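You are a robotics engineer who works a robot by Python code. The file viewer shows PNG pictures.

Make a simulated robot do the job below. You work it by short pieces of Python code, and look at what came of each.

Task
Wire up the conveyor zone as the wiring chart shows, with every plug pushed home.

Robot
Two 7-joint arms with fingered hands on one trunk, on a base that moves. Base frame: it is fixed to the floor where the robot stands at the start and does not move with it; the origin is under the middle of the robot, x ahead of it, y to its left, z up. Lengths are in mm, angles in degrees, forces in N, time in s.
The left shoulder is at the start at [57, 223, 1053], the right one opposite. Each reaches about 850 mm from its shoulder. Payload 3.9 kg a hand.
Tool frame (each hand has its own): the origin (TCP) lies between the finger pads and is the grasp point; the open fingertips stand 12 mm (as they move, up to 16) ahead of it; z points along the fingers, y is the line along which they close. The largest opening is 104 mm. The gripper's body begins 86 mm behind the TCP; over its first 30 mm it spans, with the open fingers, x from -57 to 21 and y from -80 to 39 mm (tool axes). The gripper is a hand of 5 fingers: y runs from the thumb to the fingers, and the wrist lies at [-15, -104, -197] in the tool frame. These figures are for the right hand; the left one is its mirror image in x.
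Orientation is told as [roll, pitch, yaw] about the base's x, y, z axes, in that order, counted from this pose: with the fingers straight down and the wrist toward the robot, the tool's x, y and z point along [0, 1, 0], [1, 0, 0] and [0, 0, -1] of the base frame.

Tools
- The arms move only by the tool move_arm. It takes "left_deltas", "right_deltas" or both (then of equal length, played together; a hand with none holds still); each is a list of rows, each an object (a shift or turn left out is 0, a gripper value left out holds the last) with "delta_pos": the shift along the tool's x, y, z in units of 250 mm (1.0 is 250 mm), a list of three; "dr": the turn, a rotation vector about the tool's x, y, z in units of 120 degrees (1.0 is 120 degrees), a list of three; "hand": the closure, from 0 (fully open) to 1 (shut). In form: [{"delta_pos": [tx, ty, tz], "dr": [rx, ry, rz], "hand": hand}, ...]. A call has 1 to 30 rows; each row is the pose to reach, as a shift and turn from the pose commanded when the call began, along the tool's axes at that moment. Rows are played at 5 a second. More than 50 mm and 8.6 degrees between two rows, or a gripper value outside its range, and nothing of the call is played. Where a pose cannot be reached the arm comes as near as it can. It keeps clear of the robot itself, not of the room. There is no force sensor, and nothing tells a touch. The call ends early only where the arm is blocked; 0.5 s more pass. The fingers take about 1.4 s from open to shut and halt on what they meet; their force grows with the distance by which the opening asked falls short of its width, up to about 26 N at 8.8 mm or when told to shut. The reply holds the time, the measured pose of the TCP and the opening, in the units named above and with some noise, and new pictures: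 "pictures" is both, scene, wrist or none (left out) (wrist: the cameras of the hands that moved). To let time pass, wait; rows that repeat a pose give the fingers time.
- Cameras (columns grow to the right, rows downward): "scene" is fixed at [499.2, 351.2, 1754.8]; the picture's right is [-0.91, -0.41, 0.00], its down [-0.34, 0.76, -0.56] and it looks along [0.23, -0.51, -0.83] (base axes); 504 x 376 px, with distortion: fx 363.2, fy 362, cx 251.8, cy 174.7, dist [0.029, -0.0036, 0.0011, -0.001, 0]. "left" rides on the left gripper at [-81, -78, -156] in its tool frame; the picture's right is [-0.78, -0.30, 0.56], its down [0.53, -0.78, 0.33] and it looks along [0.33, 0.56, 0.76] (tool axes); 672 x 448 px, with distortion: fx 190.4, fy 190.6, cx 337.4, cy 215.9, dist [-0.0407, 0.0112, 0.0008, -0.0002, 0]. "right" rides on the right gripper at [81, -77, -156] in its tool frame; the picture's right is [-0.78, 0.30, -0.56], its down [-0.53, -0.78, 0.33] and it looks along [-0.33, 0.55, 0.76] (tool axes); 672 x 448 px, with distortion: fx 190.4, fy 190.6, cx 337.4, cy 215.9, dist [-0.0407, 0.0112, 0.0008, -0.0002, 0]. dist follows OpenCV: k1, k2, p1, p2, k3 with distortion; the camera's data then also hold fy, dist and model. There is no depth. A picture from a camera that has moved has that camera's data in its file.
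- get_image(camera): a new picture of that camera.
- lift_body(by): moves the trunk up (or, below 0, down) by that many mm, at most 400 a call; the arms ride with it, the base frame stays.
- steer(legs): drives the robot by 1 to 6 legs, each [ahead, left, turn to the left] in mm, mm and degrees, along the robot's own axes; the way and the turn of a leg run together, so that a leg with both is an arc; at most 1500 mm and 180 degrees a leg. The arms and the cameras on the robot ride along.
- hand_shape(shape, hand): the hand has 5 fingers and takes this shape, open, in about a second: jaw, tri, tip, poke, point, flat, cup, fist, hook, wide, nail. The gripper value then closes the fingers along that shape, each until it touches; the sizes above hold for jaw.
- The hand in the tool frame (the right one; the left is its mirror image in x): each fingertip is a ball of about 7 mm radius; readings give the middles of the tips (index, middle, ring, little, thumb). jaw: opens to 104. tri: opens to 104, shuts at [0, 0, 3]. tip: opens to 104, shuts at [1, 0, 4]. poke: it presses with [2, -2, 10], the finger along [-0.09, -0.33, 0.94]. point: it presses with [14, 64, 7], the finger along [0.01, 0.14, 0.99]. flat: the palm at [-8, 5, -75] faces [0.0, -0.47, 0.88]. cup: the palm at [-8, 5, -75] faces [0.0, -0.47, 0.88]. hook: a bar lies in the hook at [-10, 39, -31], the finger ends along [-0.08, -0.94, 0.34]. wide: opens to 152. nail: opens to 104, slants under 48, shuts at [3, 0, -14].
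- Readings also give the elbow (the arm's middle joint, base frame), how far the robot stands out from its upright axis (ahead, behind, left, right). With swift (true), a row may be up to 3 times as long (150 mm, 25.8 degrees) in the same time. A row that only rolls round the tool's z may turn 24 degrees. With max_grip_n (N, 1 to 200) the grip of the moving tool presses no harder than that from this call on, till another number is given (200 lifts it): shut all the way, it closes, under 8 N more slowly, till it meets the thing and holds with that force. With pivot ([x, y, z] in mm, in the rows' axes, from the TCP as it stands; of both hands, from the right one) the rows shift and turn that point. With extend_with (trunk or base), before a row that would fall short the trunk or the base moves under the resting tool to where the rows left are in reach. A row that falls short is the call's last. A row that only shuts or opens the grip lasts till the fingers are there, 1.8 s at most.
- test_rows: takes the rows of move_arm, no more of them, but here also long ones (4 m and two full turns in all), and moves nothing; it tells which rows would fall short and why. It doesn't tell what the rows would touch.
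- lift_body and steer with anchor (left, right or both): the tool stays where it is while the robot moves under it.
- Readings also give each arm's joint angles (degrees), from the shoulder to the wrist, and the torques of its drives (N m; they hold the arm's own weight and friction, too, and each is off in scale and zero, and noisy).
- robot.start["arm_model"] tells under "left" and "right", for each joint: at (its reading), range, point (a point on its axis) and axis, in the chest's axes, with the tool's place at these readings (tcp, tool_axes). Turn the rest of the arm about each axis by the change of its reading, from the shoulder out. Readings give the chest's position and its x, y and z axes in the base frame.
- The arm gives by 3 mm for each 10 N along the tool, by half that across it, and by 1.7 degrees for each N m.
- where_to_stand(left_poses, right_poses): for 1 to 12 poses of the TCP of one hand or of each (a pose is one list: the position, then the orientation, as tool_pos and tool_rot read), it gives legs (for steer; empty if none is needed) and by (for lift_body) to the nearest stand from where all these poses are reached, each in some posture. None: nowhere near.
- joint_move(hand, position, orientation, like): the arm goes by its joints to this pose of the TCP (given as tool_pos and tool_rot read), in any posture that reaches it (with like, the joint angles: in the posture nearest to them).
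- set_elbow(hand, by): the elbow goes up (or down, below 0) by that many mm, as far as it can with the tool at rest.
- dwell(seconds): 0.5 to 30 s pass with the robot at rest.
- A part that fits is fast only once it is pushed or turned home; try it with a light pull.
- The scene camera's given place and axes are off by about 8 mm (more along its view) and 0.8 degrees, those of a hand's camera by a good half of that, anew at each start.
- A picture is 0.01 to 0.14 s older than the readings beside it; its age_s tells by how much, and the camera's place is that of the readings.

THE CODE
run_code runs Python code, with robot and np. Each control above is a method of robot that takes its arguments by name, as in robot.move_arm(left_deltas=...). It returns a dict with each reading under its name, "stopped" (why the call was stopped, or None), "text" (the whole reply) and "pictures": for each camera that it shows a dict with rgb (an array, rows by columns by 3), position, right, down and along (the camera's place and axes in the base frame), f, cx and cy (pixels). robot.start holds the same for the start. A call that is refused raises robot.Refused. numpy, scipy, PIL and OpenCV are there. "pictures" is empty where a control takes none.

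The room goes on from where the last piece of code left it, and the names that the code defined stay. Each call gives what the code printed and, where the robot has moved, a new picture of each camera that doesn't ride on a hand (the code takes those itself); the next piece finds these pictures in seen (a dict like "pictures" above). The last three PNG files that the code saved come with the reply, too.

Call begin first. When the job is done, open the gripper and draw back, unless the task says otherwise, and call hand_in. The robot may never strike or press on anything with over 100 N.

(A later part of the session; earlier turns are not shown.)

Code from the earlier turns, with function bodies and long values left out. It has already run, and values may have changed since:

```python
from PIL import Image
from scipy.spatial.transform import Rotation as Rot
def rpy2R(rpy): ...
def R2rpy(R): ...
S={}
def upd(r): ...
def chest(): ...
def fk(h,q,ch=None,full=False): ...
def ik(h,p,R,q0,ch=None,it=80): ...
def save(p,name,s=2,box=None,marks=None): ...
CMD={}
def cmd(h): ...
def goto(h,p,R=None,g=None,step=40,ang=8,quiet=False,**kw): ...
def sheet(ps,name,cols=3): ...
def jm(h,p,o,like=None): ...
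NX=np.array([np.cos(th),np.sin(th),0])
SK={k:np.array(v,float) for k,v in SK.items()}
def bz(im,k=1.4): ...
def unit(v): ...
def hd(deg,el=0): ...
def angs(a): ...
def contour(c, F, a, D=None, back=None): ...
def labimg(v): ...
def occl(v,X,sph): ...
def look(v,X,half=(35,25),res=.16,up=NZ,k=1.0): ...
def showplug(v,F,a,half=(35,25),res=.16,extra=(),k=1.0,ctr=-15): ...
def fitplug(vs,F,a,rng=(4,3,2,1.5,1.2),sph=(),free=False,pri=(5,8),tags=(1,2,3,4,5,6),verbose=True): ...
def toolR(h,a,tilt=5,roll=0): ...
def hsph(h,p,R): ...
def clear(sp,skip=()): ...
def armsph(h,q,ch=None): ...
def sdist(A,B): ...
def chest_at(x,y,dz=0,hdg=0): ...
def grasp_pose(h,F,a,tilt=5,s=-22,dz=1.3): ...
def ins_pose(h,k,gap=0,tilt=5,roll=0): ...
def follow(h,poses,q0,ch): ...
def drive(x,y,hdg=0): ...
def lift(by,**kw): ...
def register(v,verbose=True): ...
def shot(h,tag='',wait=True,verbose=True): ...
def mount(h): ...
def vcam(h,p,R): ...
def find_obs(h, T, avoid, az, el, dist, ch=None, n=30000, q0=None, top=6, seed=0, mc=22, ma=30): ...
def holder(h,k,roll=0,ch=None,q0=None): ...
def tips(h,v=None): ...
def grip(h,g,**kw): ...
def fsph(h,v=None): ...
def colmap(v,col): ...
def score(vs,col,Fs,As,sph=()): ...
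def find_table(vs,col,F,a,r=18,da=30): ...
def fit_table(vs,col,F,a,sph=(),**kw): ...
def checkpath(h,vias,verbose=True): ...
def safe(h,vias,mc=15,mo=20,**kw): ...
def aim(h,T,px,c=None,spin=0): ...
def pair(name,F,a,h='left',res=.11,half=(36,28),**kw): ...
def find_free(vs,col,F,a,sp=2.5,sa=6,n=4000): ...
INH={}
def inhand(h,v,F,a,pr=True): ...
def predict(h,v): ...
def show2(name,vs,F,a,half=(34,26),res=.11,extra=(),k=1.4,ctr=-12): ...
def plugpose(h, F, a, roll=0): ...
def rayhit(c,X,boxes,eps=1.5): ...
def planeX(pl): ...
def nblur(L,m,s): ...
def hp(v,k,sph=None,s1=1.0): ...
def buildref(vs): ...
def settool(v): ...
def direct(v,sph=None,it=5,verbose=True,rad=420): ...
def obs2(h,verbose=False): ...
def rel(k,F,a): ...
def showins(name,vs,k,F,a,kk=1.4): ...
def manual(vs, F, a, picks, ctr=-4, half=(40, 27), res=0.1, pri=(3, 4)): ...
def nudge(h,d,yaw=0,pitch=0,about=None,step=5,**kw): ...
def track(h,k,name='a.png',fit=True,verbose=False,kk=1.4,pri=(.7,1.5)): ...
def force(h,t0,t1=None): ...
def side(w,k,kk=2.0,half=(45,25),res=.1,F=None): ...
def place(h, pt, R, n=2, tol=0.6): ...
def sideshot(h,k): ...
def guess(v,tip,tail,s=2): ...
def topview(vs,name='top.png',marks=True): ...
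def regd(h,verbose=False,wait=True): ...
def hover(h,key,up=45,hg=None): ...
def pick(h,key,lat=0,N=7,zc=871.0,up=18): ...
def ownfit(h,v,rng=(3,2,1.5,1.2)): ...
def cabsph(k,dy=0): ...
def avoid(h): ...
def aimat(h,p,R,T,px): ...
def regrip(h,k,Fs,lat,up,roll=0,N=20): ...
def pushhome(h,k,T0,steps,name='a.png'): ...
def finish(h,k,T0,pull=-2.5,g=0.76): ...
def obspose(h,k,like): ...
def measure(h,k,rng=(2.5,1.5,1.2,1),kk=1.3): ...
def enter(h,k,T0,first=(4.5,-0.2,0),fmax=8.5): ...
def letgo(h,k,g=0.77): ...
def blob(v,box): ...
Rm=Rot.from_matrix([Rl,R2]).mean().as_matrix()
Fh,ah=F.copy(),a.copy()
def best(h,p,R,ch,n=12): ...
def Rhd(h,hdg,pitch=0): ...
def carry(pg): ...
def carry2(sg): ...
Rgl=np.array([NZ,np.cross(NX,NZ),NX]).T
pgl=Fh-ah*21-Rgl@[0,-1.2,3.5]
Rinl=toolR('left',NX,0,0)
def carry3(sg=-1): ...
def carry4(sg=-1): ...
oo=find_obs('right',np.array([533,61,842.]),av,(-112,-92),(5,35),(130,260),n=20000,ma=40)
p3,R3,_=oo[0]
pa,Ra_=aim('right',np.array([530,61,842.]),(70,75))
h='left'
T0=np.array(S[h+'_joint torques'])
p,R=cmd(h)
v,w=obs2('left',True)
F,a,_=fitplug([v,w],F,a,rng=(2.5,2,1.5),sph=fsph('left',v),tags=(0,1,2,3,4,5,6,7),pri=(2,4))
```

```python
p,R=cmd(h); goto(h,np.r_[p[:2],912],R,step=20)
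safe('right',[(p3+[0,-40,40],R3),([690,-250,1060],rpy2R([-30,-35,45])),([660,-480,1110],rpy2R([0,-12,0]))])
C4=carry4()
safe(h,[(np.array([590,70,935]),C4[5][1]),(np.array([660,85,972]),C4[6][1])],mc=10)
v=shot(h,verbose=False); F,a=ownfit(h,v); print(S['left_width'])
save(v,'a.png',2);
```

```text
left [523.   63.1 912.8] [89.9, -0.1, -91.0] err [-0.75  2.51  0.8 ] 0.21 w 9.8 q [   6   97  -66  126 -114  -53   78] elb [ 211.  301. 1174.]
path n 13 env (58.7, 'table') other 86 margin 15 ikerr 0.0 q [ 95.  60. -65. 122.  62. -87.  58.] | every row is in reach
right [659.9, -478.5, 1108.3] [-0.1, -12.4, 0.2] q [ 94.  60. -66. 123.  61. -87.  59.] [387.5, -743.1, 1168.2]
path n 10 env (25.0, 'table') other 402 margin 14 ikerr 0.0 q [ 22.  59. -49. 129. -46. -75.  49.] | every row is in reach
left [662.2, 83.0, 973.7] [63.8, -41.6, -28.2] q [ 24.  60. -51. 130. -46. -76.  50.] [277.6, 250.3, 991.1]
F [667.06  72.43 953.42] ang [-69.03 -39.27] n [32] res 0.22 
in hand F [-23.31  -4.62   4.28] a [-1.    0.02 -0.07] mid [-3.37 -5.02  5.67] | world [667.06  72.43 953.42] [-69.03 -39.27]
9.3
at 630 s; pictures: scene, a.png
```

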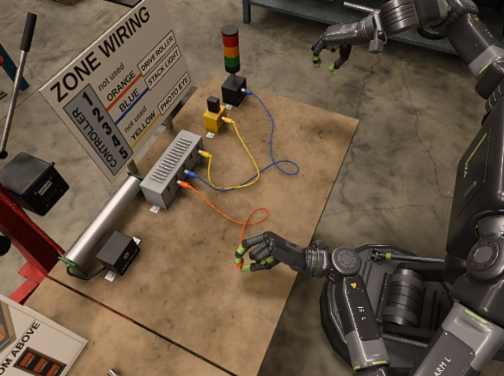

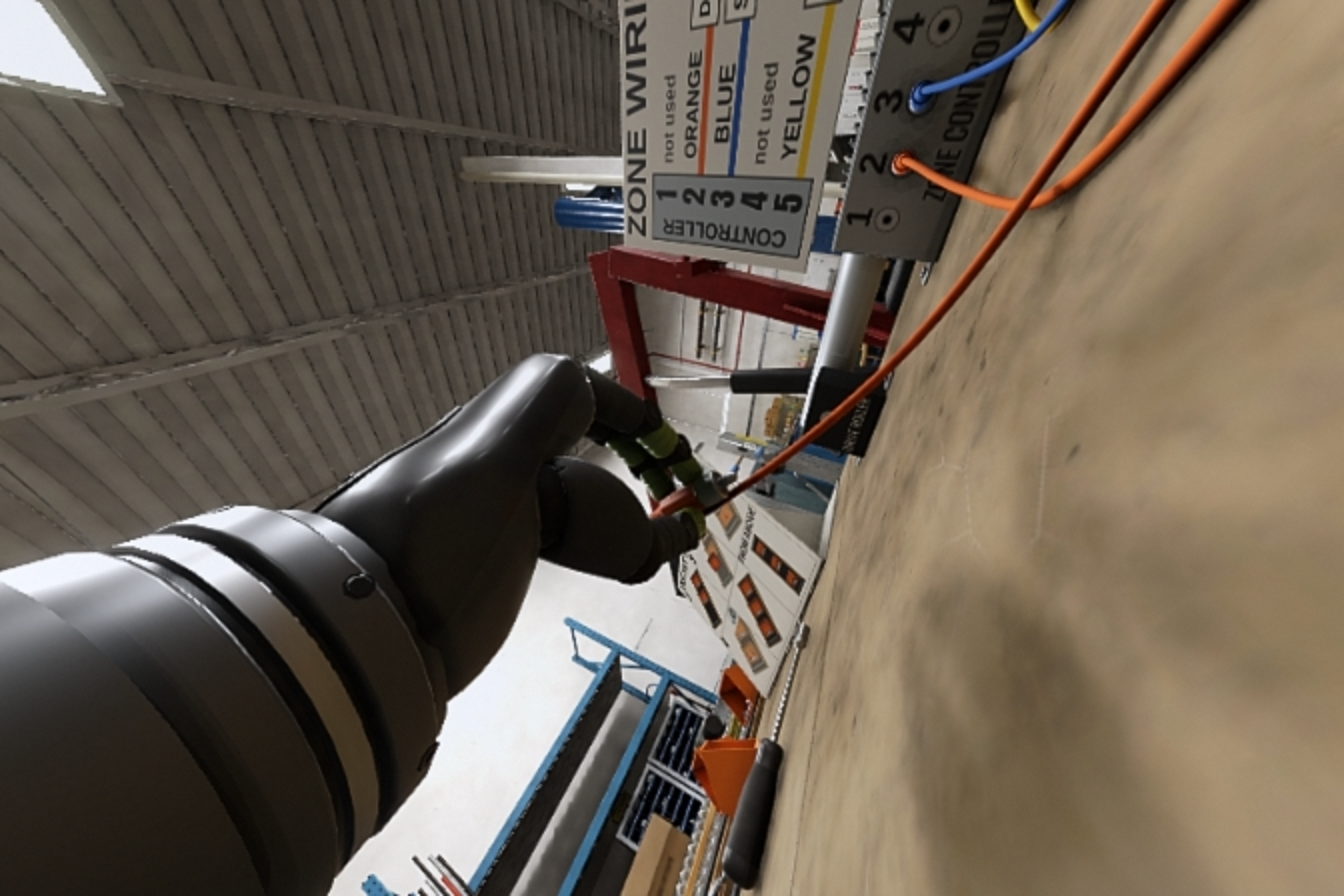

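```python
safe(h,[(np.array([710,85,972]),C4[7][1]),(np.array([745,60,930]),Rinl)],mc=15)
v=regd(h,True); F,a=ownfit(h,v); print(S['left_width'],np.array(S[h+'_fingertips'])[[0,1,4]].tolist())
save(v,'a.png',2); Image.fromarray(showplug(v,F,a,(40,30),.1,extra=tips(h,v),k=1.3)).save('b.png')
```

```text
path n 15 env (34.8, 'table') other 275 margin 5 ikerr 0.0 q [  55.  -12.   13.   75.  -60. -110.   59.] | every row is in reach
left [744.6, 59.2, 930.3] [0.1, -0.2, 88.6] q [  54.   -6.    5.   76.  -52. -115.   62.] [471.2, -58.7, 964.5]
direct 254 left [('table', 30865, 0.78), ('ctrl', 459, 0.94), ('drive', 4760, 0.95)] corr [-0.17 -0.37 -0.53 -0.08  0.11 -0.05] last [-0.01  0.01  0.01] sd [0.07 0.07 0.04] tcp diff [ 0.19 -0.26  0.77]
F [768.45  54.66 926.83] ang [0.27 4.76] n [19] res 0.14 
in hand F [-23.78  -3.78   4.16] a [-1.    0.03 -0.09] mid [-3.87 -4.39  5.88] | world [768.45  54.66 926.83] [0.27 4.76]
9.4 [[-9.0, 9.7, 4.2], [8.4, 10.7, 4.5], [-0.1, -14.0, 3.1]]
at 635 s; pictures: scene, a.png, b.png
```

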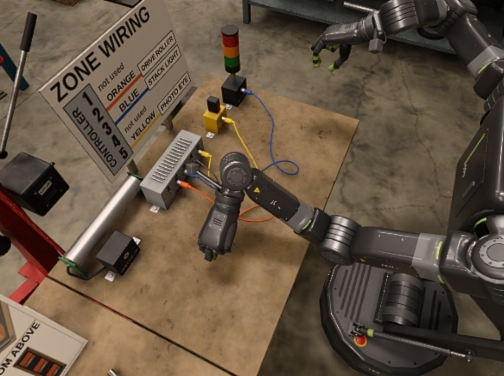

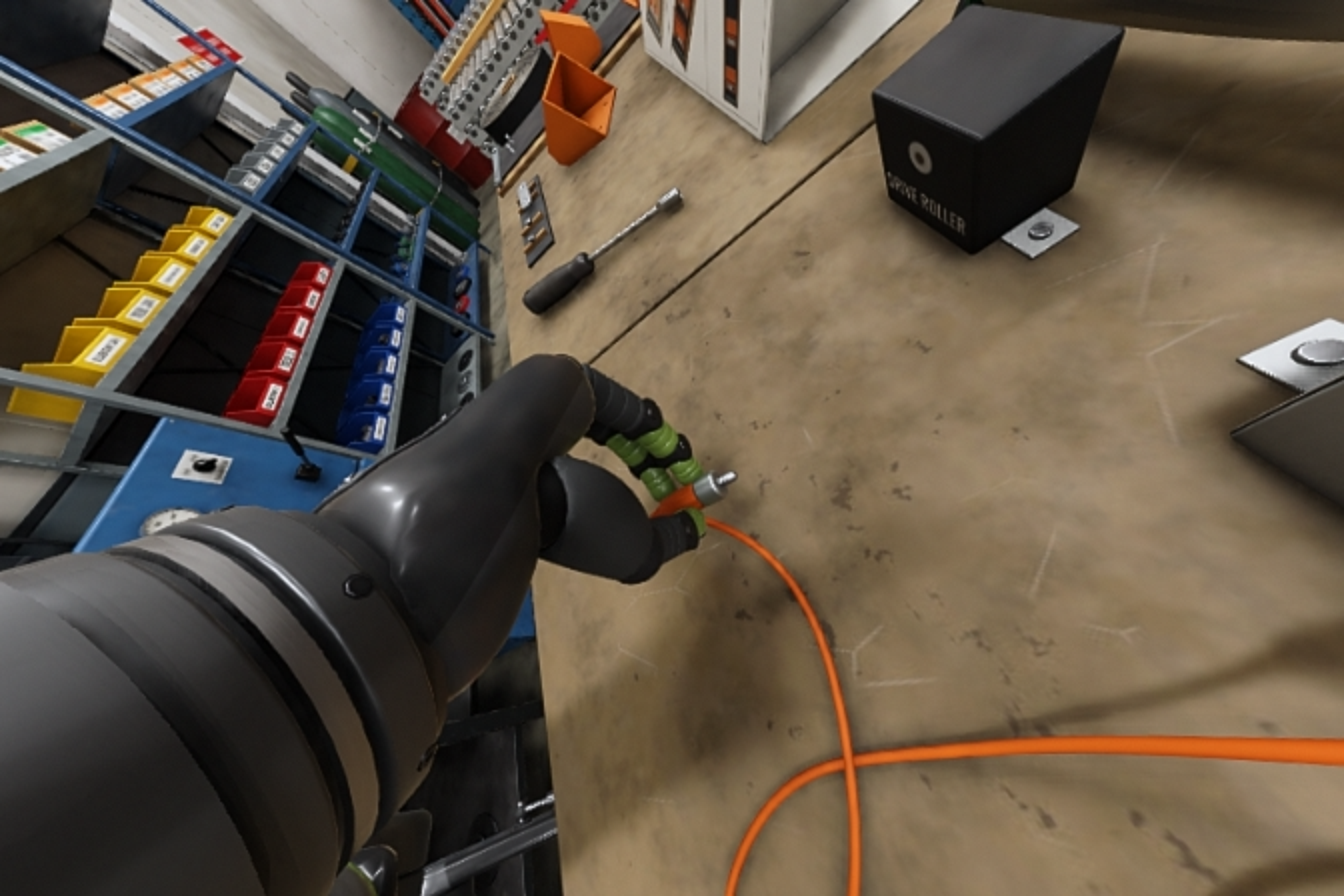

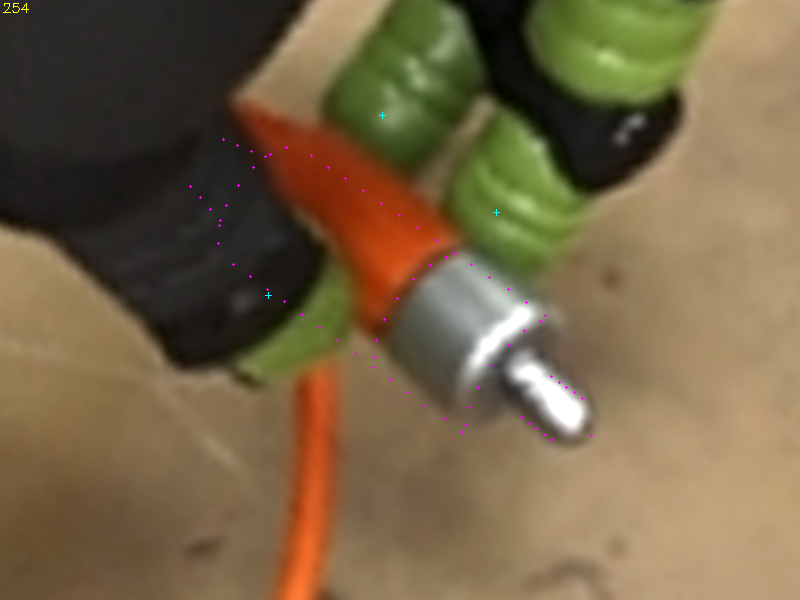

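```python
keep=cmd('left')
r=upd(robot.set_elbow(hand='left',by=60)); print(r['stopped'],S['left_elbow'],np.round(S['left_joint angles']),S['left_tool_pos'],S['left_width'])
```

```text
None [470.2, -129.5, 990.9] [  58.  -20.   26.   76.  -73. -102.   54.] [744.9, 59.6, 930.0] 9.3
at 636 s; pictures: scene
```

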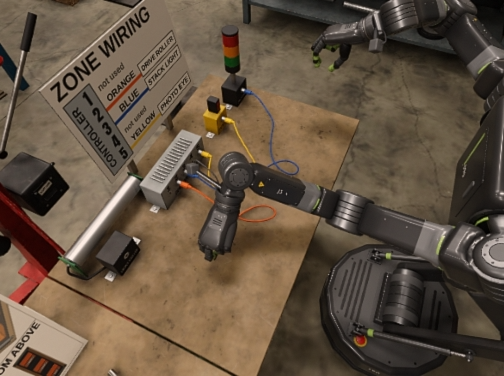

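```python
def ik3(h,p,R,q0,q3,ch=None):
    ch=ch or chest(); q=np.array(q0,float); q[2]=q3; idx=[0,1,3,4,5,6]
    for i in range(40):
        pp,RR,js,ax=fk(h,q,ch,True); e=np.r_[(p-pp)/300,Rot.from_matrix(R@RR.T).as_rotvec()]
        J=np.vstack([np.cross(ax,pp-js).T/300,ax.T])[:,idx]; dq=np.linalg.solve(J.T@J+1e-4*np.eye(6),J.T@e); q[idx]+=np.degrees(dq*min(1,.3/max(1e-9,np.abs(dq).max())))
    return q,fk(h,q,ch,True)[2][3]
pt=np.array([812,55,950.]); q=ik('left',pt,Rinl,S['left_joint angles'],None,30)[0]; Q=[]
for q3 in range(25,-111,-15):
    q,el=ik3('left',pt,Rinl,q,q3); Q.append(q); print(q.round(),el.round())
for i,j in ((0,3),(3,6),(6,9),(0,5),(5,9),(0,9)):
    print(i,j,[(fk('left',Q[i]+(Q[j]-Q[i])*t,chest(),True)[0]-pt).round().tolist() for t in (.25,.5,.75)])
```

```text
[  72.  -13.   25.   48.  -67. -101.   68.] [ 510.  -89. 1053.]
[  70.   -7.   10.   48.  -52. -106.   72.] [ 511.  -61. 1043.]
[  70.   -1.   -5.   48.  -35. -111.   77.] [ 512.  -30. 1041.]
[  71.    6.  -20.   48.  -18. -114.   84.] [ 513.    0. 1047.]
[  74.   11.  -35.   48.   -1. -115.   91.] [ 514.   27. 1062.]
[  78.   15.  -50.   48.   16. -114.   98.] [ 515.   48. 1082.]
[  83.   19.  -65.   48.   32. -112.  104.] [ 516.   62. 1106.]
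[  89.   20.  -80.   48.   46. -108.  109.] [ 517.   70. 1132.]
[  95.   20.  -95.   48.   60. -103.  113.] [ 517.   71. 1159.]
[ 100.   19. -110.   48.   74.  -98.  115.] [ 517.   65. 1185.]
0 3 [[10.0, 1.0, 14.0], [14.0, -1.0, 19.0], [11.0, -2.0, 14.0]]
3 6 [[11.0, -9.0, 12.0], [14.0, -13.0, 14.0], [10.0, -11.0, 10.0]]
6 9 [[5.0, -12.0, 2.0], [6.0, -17.0, 1.0], [4.0, -12.0, 0.0]]
0 5 [[28.0, -7.0, 41.0], [38.0, -17.0, 55.0], [30.0, -18.0, 38.0]]
5 9 [[11.0, -22.0, 7.0], [13.0, -29.0, 7.0], [9.0, -22.0, 3.0]]
0 9 [[73.0, -63.0, 117.0], [86.0, -122.0, 137.0], [62.0, -103.0, 75.0]]
at 636 s; pictures: none, as the robot has not moved
```

```python
CMD['left']=keep
safe('left',[(pt,Rinl)])
jm('left',pt,Rinl,like=Q[6]); upd(robot.dwell(seconds=0.5)); print(S['left_tool_pos'],np.round(S['left_joint angles']),S['left_elbow'],S['left_width'])
```

```text
path n 2 env (69.0, 'table') other 276 margin 7 ikerr 0.0 q [  72.  -13.   26.   48.  -68. -100.   68.] | every row is in reach
left [811.2, 55.9, 951.0] [0.3, -0.2, 88.7] q [  71.  -10.   18.   49.  -61. -104.   68.] [512.2, -81.3, 1047.3]
jm left [812.8, 55.9, 950.4] [0.0, 0.1, 89.0] q [  84   20  -66   50   34 -112  105] elb [517.7, 67.4, 1108.5]
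[812.7, 56.1, 950.5] [  84.   20.  -66.   50.   34. -112.  105.] [517.7, 67.4, 1108.5] 9.3
at 640 s; pictures: scene
```

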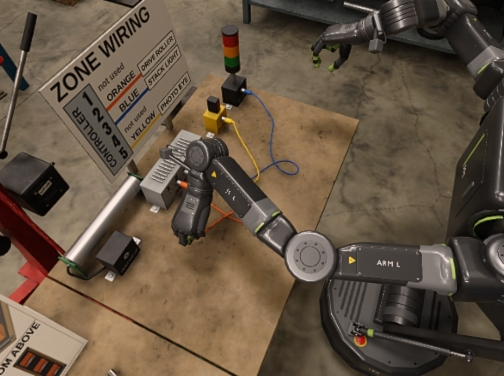

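```python
CMD['left']=(pt,Rinl)
r=upd(robot.set_elbow(hand='left',by=70)); print(S['left_elbow'],np.round(S['left_joint angles']))
safe('left',[(np.array([765,45,935.]),Rinl)])
drive(285,-132)
v=regd(h,True); print(S['left_width'],np.round(S['left_joint angles']),S['left_elbow']); save(v,'a.png',2)
po,Ro=aimat('right',SK['drive']+[-200.6,-19.4,92.5],rpy2R([-131.4,56.3,139.2]),SK['drive'],(58,110)); print(po,R2rpy(Ro)); print(R2rpy(Rm))
```

```text
[518.9, 73.8, 1175.4] [  99.   21. -104.   50.   68. -101.  115.]
path n 2 env (64.0, 'table') other 324 margin 13 ikerr 0.0 q [ 101.   28. -107.   68.   72. -102.  127.] | every row is in reach
left [764.2, 45.2, 934.1] [0.0, 0.1, 89.0] q [  99.   28. -104.   68.   69. -104.  126.] [499.9, 114.9, 1176.5]
base [283.6, -136.4, 0.1] [868.5, 161.7, 934.2] [766.1, -364.6, 1107.0]
direct 255 left [('table', 16574, 0.64)] corr [ 1.01  0.15  0.18 -0.35  0.08  0.09] last [-0.    0.    0.02] sd [0.13 0.23 0.09] tcp diff [ 0.75 -0.29  0.6 ]
9.3 [  99.   28. -104.   68.   69. -104.  126.] [604.6, 229.8, 1173.5]
[744.19 142.57 991.49] [-120.04   57.22  148.1 ]
[ 19.89  53.04 -35.46]
at 646 s; pictures: scene, a.png
```

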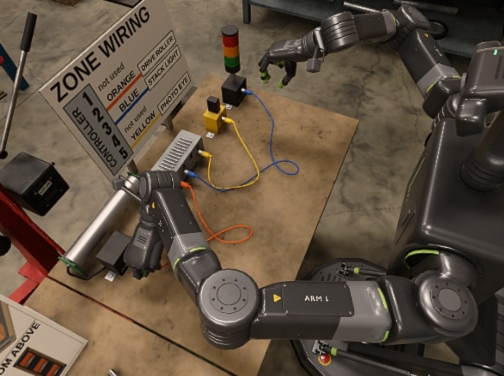

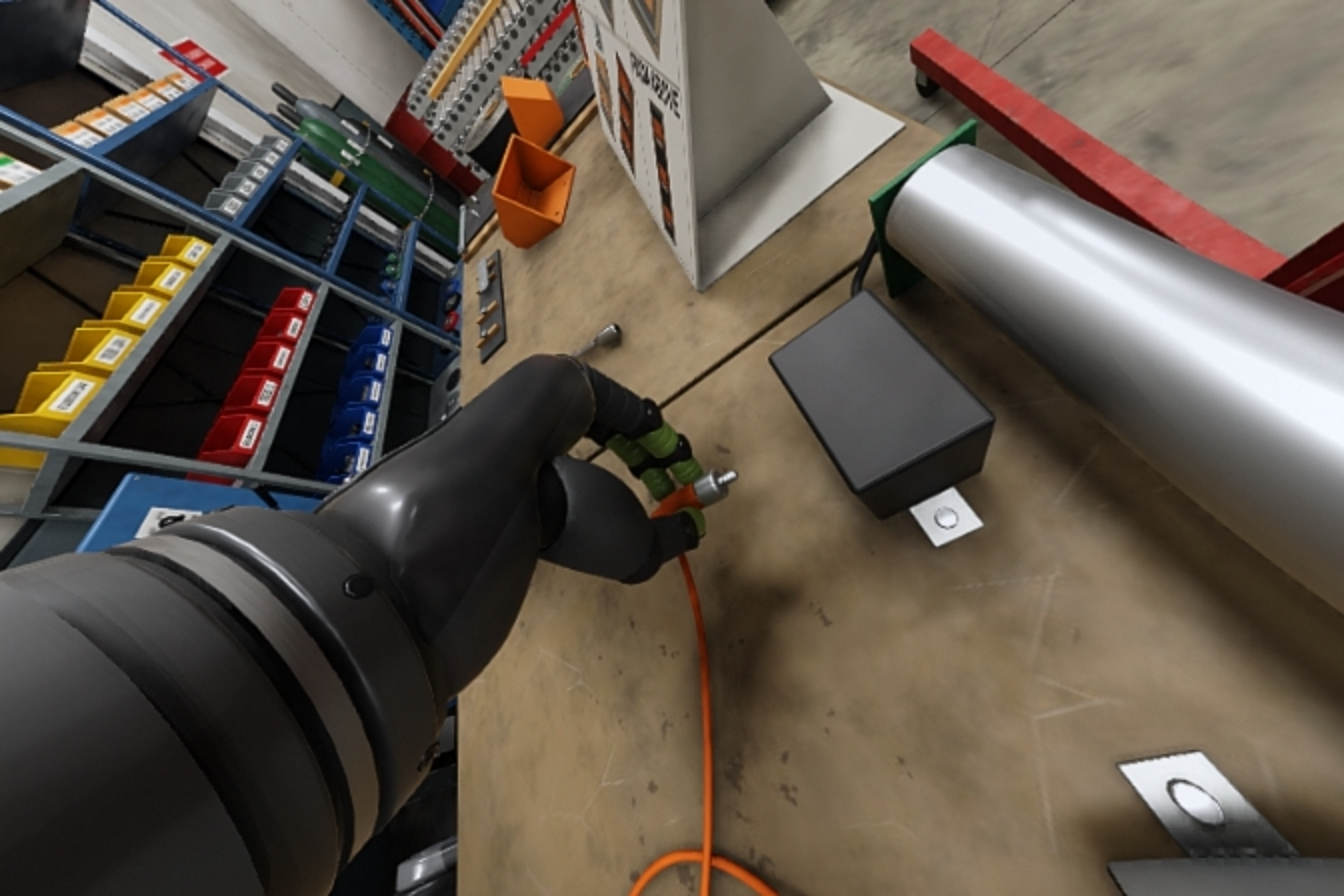

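```python
k='drive'
safe(h,[(SK[k]-NX*62+[0,3,5],Rinl)])
vias=[([725,-205,1130],Rm),(po+[-20,-130,50],Ro),(po,Ro)]
safe('right',vias,mo=15)
INH[h]=(np.array([-23.3,-3.4,4.0]),unit([-1.,-.06,-.05]))
v,w,F,a=measure(h,k,rng=(3,2,1.5,1.2,1))
save(w,'b.png',2);
```

```text
path n 1 env (41.1, 'drive') other 338 margin 15 ikerr 0.0 q [  97.   26. -106.   64.   70. -100.  125.] | every row is in reach
left [880.1, 163.2, 915.1] [0.1, 0.1, 89.0] q [  96.   27. -104.   64.   68. -102.  125.] [612.3, 223.1, 1162.6]
path n 24 env (62.8, 'ctrl') other 46 margin 18 ikerr 0.0 q [ 72.   2. -81.  70. 130. -39. 142.] | every row is in reach
right [741.0, 144.3, 992.5] [-120.3, 57.4, 148.2] q [ 65.  -0. -69.  70. 113. -46. 149.] [605.8, -335.8, 1005.0]
direct 256 left [('table', 13154, 0.65)] corr [ 1.5  -0.36  1.05 -0.15  0.12  0.1 ] last [-0.01 -0.    0.  ] sd [0.13 0.22 0.1 ] tcp diff [1.15 0.24 1.88]
direct 257 right [('table', 18060, 0.68), ('drive', 4113, 0.94)] corr [ 1.44 -1.05  0.36  0.    0.03 -0.35] last [-0. -0. -0.] sd [0.11 0.07 0.09] tcp diff [ 2.74 -0.74 -0.25]
F [904.26 161.66 909.99] ang [-5.75  2.85] n [30, 37] res 0.12 
in hand F [-23.37  -2.65   5.43] a [-1.   -0.08 -0.05] mid [-3.46 -0.99  6.48] | world [904.26 161.66 909.99] [-5.75  2.85]
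tip rel (along,left,up) [-28.62   0.53   0.26] face [-38.08   1.29  -0.21] yaw,pitch [-4.6   2.85]
at 653 s; pictures: scene, a.png, b.png
```

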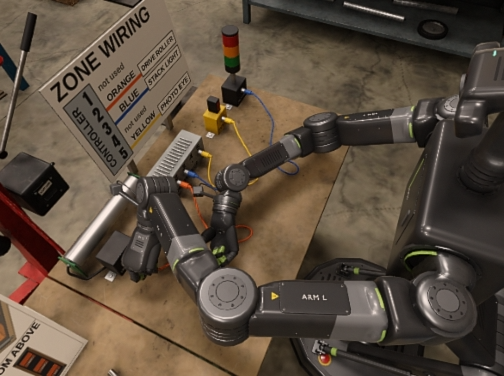

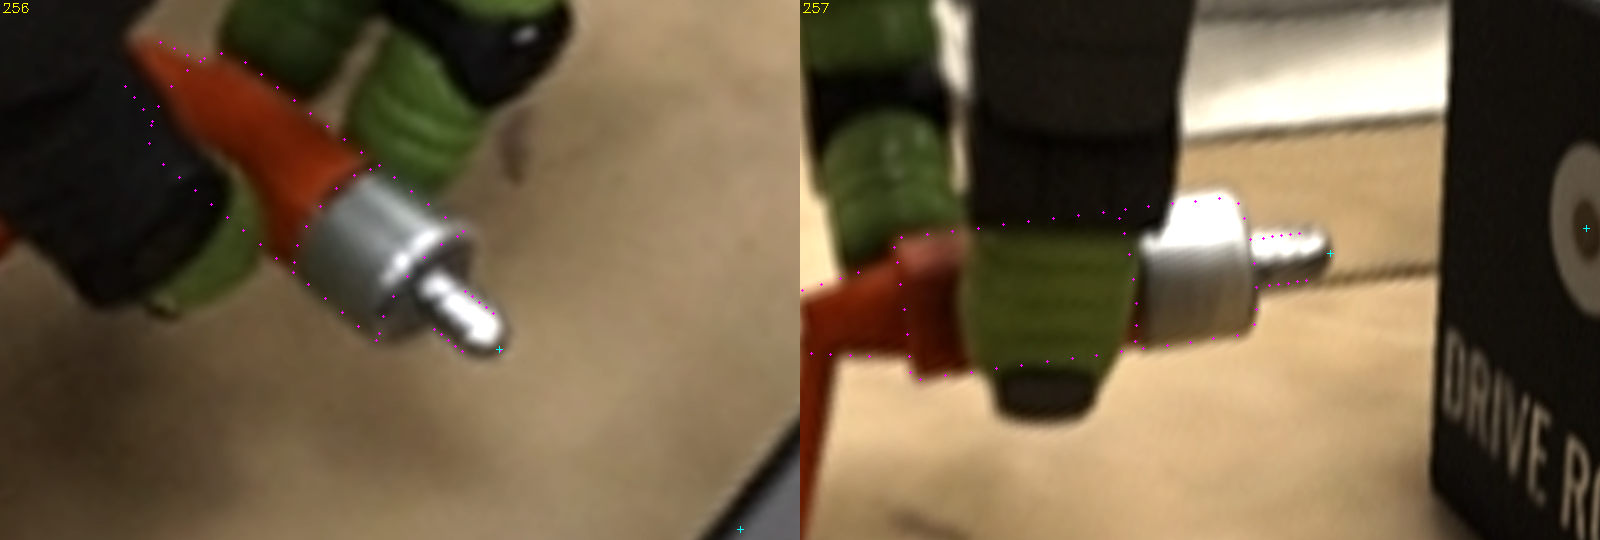

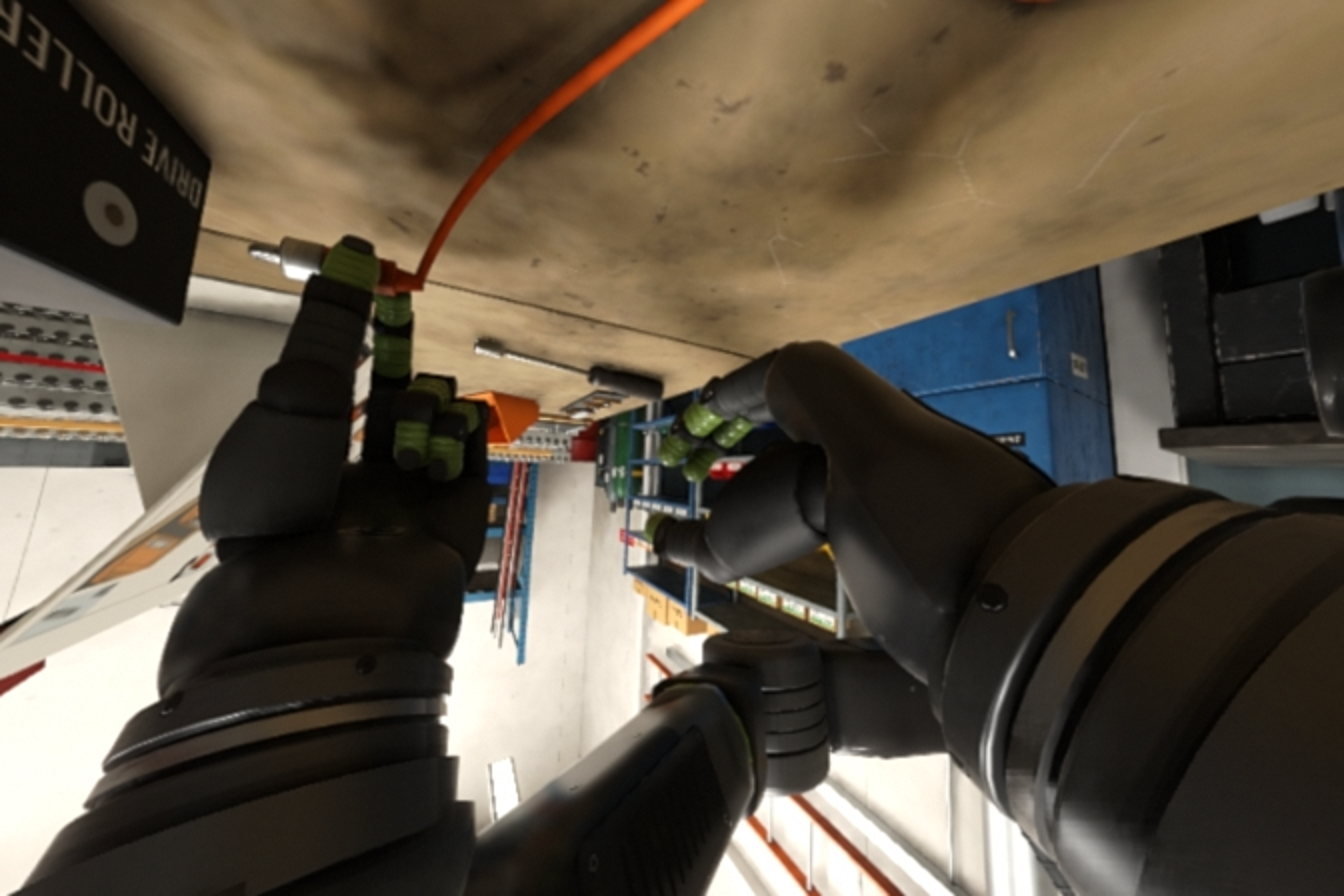

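```python
nudge(h,[19,-0.5,-0.1],yaw=3.8,pitch=-2,about=F+a*9.5,step=8)
v,w,F,a=measure(h,k)
```

```text
asked [19.1  -2.71  1.06] read [19.19 -4.22  1.9 ] lag [-0.43 -0.86 -0.76] w 9.3 tq [32.96, 0.09, 4.77, -2.94, -0.17, -0.58, -0.23]
direct 258 left [('table', 10822, 0.62)] corr [ 0.94 -0.31  0.59 -0.16  0.06  0.13] last [0.01 0.03 0.06] sd [0.14 0.27 0.15] tcp diff [ 1.3  -0.27  1.8 ]
direct 259 right [('table', 18111, 0.76), ('drive', 3014, 0.92)] corr [-0.29 -0.54 -0.27  0.02 -0.04 -0.3 ] last [ 0.   -0.   -0.01] sd [0.11 0.07 0.1 ] tcp diff [ 0.1  -0.83 -0.67]
F [923.63 158.02 911.18] ang [-2.33  1.62] n [30, 18] res 0.07 
in hand F [-23.44  -2.65   5.49] a [-0.99 -0.09 -0.06] mid [-3.56 -0.91  6.76] | world [923.63 158.02 911.18] [-2.33  1.62]
tip rel (along,left,up) [-9.15 -2.15  1.25] face [-18.64  -1.95   0.98] yaw,pitch [-1.18  1.62]
at 655 s; pictures: scene, a.png
```

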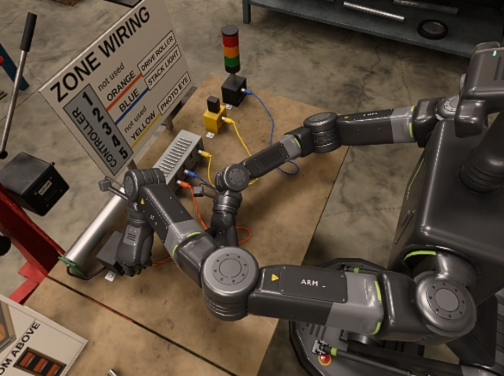

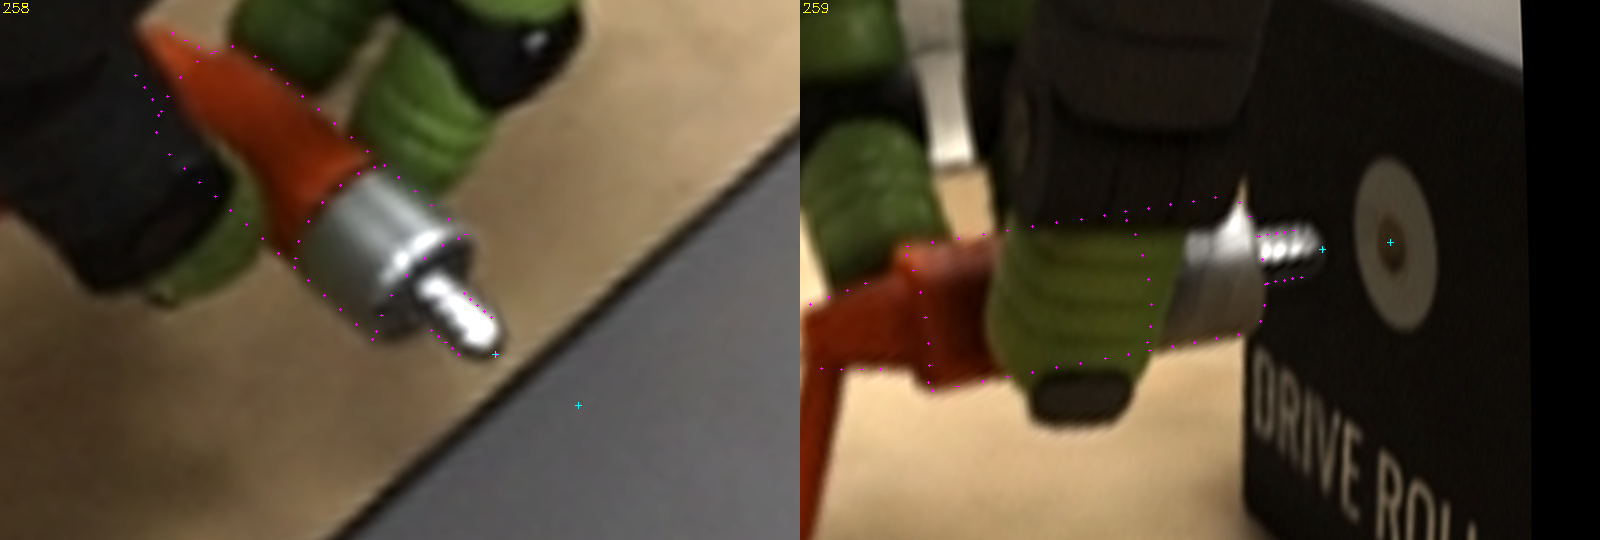

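```python
nudge(h,[6,1.9,-1.1],step=3)
v,w,F,a=measure(h,k,rng=(1.5,1.2,1))
```

```text
asked [ 6.   1.9 -1.1] read [ 6.44  2.83 -0.6 ] lag [ 0.11  0.07 -0.06] w 9.3 tq [32.4, 0.16, 4.33, -2.58, -0.27, -0.43, -0.26]
direct 260 left [('table', 10369, 0.64)] corr [ 1.37 -0.23  0.52 -0.17  0.13  0.06] last [0.01 0.01 0.04] sd [0.13 0.26 0.15] tcp diff [ 1.15 -0.65  1.  ]
direct 261 right [('table', 18031, 0.78), ('drive', 2659, 0.89)] corr [-0.32 -0.54 -0.36  0.04 -0.02 -0.31] last [-0. -0. -0.] sd [0.11 0.07 0.1 ] tcp diff [ 0.05 -0.82 -0.66]
F [929.96 160.26 909.96] ang [-1.86  1.27] n [26, 21] res 0.09 
in hand F [-23.52  -2.62   5.28] a [-1.   -0.08 -0.06] mid [-3.62 -1.06  6.46] | world [929.96 160.26 909.96] [-1.86  1.27]
tip rel (along,left,up) [-2.86  0.3  -0.03] face [-12.35   0.42  -0.24] yaw,pitch [-0.71  1.27]
at 656 s; pictures: scene, a.png
```

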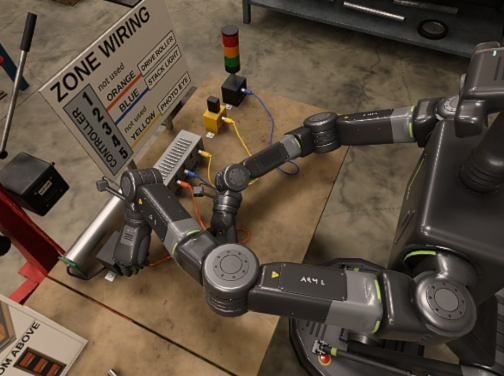

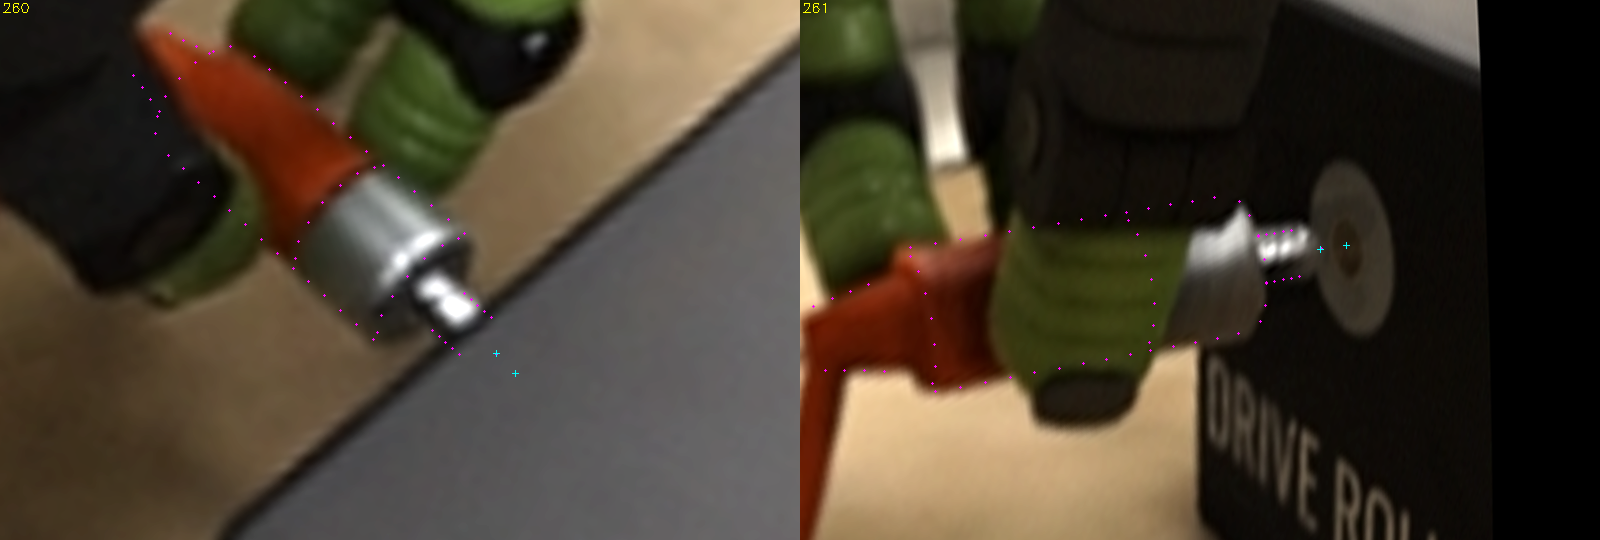

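```python
T0=np.array(S[h+'_joint torques'])
enter(h,k,T0,first=(4.5,-0.4,-0.1))
```

```text
asked [ 4.5 -0.4 -0.1] read [ 5.41 -0.59 -0.2 ] lag [ 0.93 -0.22 -0.16] w 9.3 tq [32.72, -0.13, 4.33, -2.55, -0.23, -0.2, -0.28]
force [ 1.02 -0.39 -0.78]
width 9.3 [[-8.9, 10.4, 4.2], [8.8, 10.4, 3.5], [-0.1, -12.7, 2.9]]
asked [ 4. -0.  0.] read [ 0.81 -0.58  0.  ] lag [-2.26 -1.11 -0.26] w 9.3 tq [34.04, -0.7, 4.74, -2.91, -0.54, 0.86, -0.15]
force [ 5.92 -0.77 -0.74]
asked [ 2. -0.  0.] read [2.58 1.05 0.6 ] lag [-1.68 -0.05  0.34] w 9.3 tq [34.99, -0.81, 4.44, -2.91, -0.7, 1.22, -0.09]
force [ 7.65 -0.68 -0.3 ]
asked [ 2. -0.  0.] read [ 0.78  1.02 -0.7 ] lag [-2.9   0.96 -0.36] w 9.3 tq [35.56, -0.95, 4.71, -3.04, -0.8, 1.8, -0.05]
force [10.16 -0.9  -0.48]
asked [-3.5  0.   0. ] read [-1.26 -1.83 -1.1 ] lag [-0.66 -0.86 -1.46] w 9.3 tq [34.4, -0.04, 4.56, -2.42, -0.33, 0.08, -0.19]
force [ 2.41 -0.84  0.97]
at 661 s; pictures: scene, a.png
```

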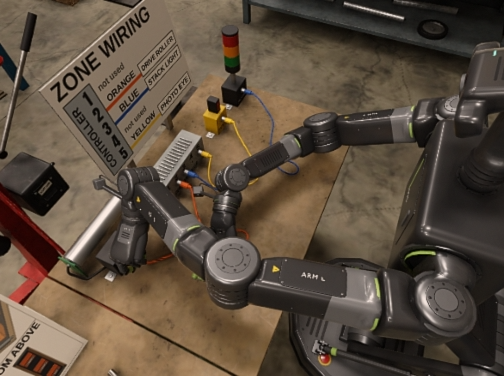

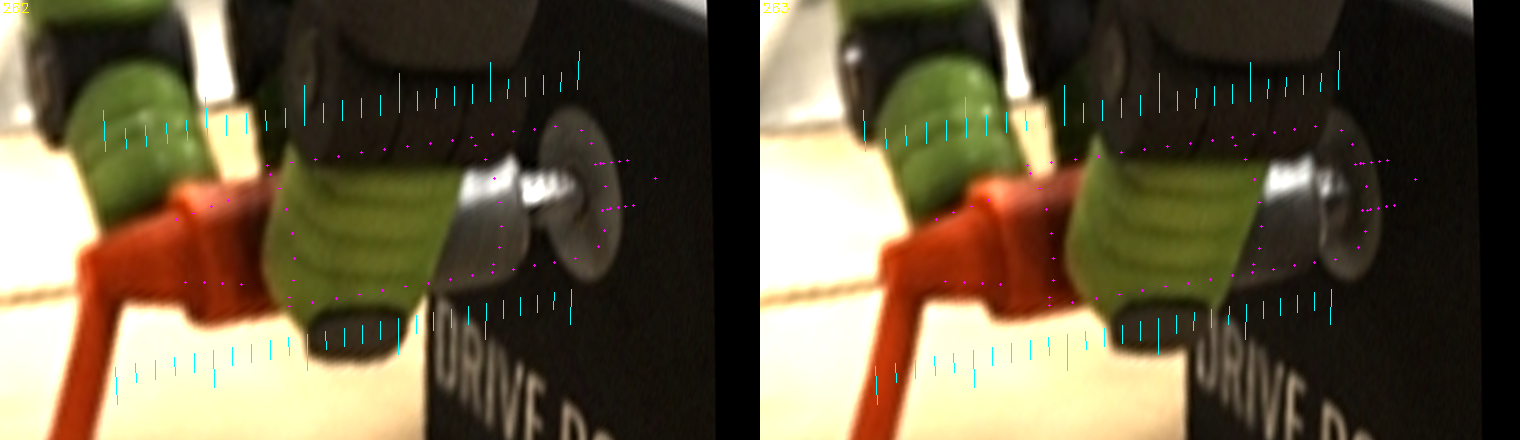

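```python
nudge(h,[4.2,0,0.2],step=2); print(force(h,T0))
nudge(h,[-4.2,0,0],step=3); print(force(h,T0))
mid=letgo(h,k,0.77)
```

```text
asked [ 4.2 -0.   0.2] read [1.36 2.03 0.4 ] lag [-3.6   1.16 -1.06] w 9.3 tq [35.46, -0.95, 4.66, -3.21, -0.88, 1.9, -0.02]
[10.76 -0.56 -0.78]
asked [-4.2  0.   0. ] read [-1.29 -0.73  0.4 ] lag [-0.69  0.44 -0.66] w 9.3 tq [35.18, 0.23, 4.55, -2.76, -0.55, 0.33, -0.11]
[ 3.92 -0.29  1.5 ]
width 23.6 [[-9.9, 18.7, 4.5], [7.6, 18.8, 4.2], [0.1, -20.6, 3.7]]
F [938.21 160.12 909.56] ang [ 0.42 -0.09] n [32, 21] res 0.15 
tip rel (along,left,up) [ 5.4   0.7  -0.66] face [-4.1   0.44 -0.64] yaw,pitch [ 1.57 -0.09]
mid [-27.09  -0.19  -0.61] tool [-26.91   0.57   5.77]
at 665 s; pictures: scene, a.png
```

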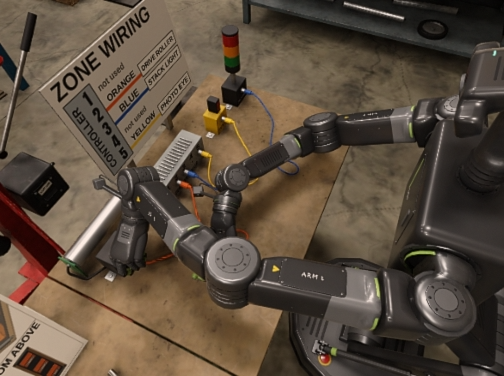

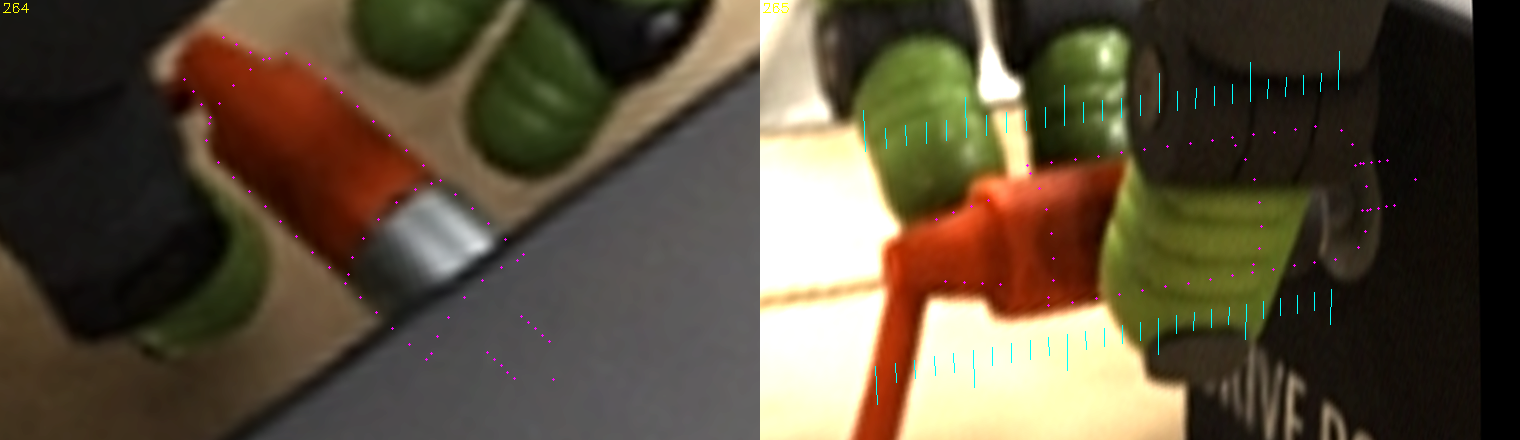

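```python
T0=regrip(h,k,-4.5,0.0,-0.9)
pushhome(h,k,T0,[[3,0,0.3],[3,0,.2],[3,0,0],[3,0,0]])
```

```text
place err [-0.27  0.63  1.01] rot [-0.13  0.26  0.05]
place err [ 0.33 -0.17  0.09] rot [-0.15  0.22  0.05]
width 8.4 [[-8.3, 10.4, 4.1], [9.5, 10.7, 3.0], [-1.5, -12.1, 3.2]]
force [ 0.45 -0.15  0.83]
asked [ 3.  -0.   0.3] read [ 1.53 -1.67 -1.4 ] lag [-2.45 -1.34 -1.38] w 5.3 tq [37.61, -0.21, 5.98, -3.36, -1.29, 0.88, -0.08]
force [ 6.84 -0.58  5.34]
asked [ 3.  -0.   0.2] read [ 0.68  1.21 -1.9 ] lag [-4.48  0.08 -3.48] w 4.6 tq [40.3, -0.88, 6.94, -3.74, -1.74, 2.14, 0.01]
force [12.45 -1.61  7.01]
asked [ 3. -0.  0.] read [ 4.73 -1.21  0.  ] lag [-2.68  0.27 -4.28] w 4.1 tq [42.35, -0.42, 6.81, -3.62, -1.38, 0.95, 0.03]
force [ 6.98 -2.03 11.9 ]
asked [ 3. -0.  0.] read [ 1.99  0.64 -0.1 ] lag [-3.79  1.01 -4.38] w 4.1 tq [42.24, -1.08, 7.13, -4.53, -1.81, 1.75, 0.04]
force [11.1  -1.58 10.66]
at 675 s; pictures: scene, a.png
```

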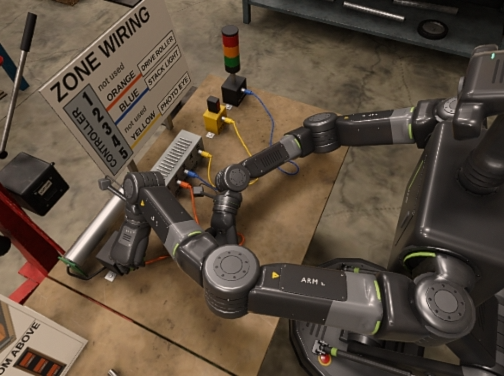

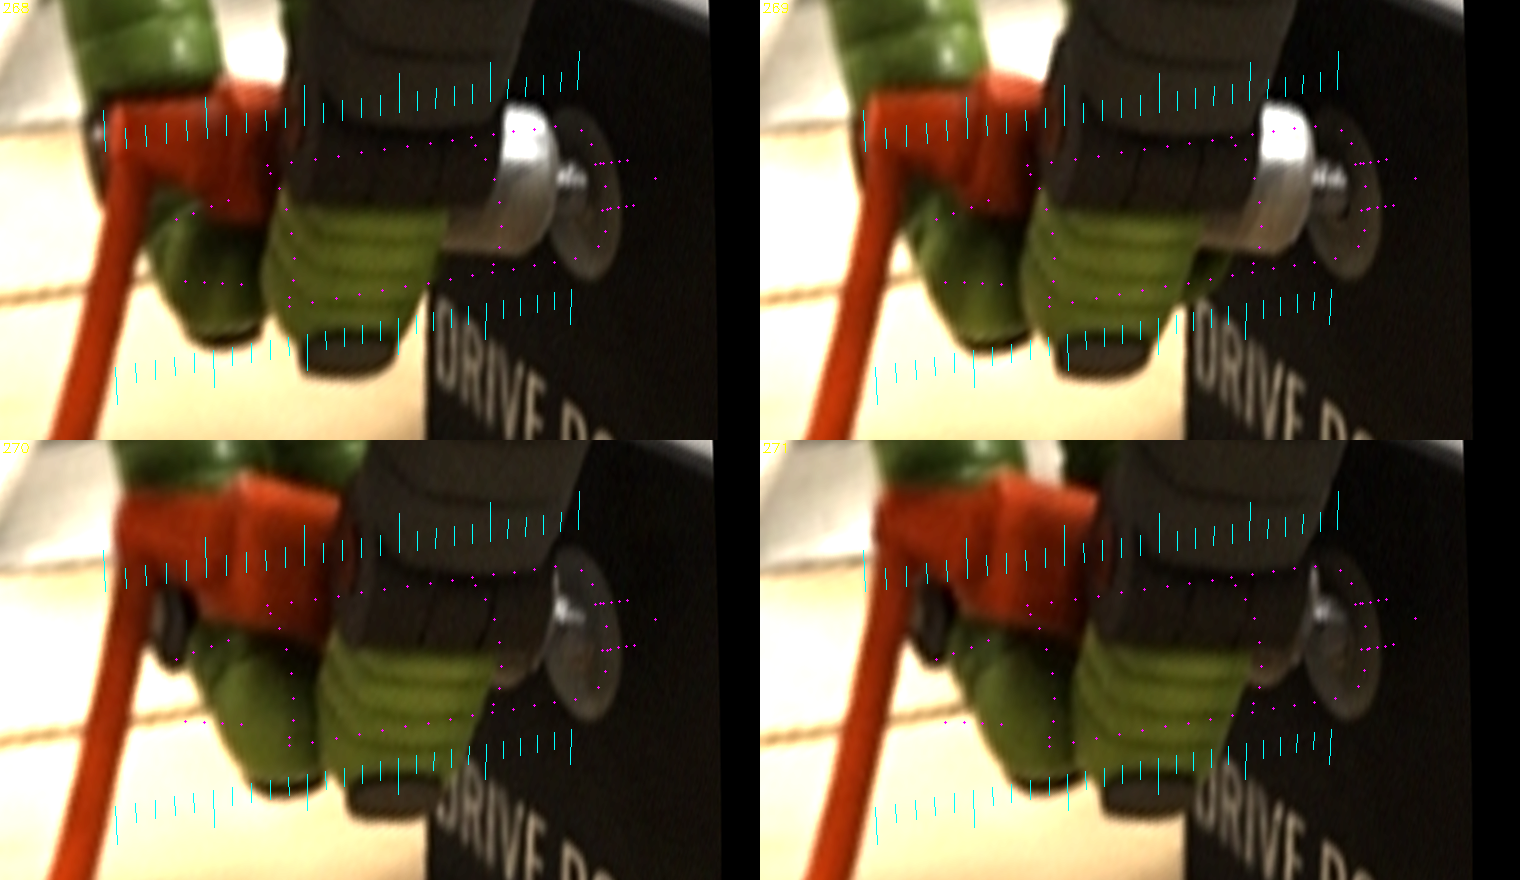

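```python
nudge(h,[-4,0,-4.5],step=3); print(force(h,T0)); i1=sideshot(h,k)
grip(h,0.77); print(force(h,T0)); upd(robot.dwell(seconds=0.5)); i2=sideshot(h,k)
sheet([i1,i2],'a.png',2)
```

```text
asked [-4.   0.  -4.5] read [-1.09 -0.42 -1.7 ] lag [-2.38  0.26 -1.08] w 2.3 tq [36.4, -0.89, 6.19, -2.13, -0.61, 1.2, -0.16]
[ 6.42 -3.01  3.26]
width 25.4 [[-8.6, 18.9, 4.2], [8.4, 20.3, 3.7], [0.0, -20.2, 3.2]]
[ 0.24  0.53 -0.81]
at 679 s; pictures: scene, a.png
```

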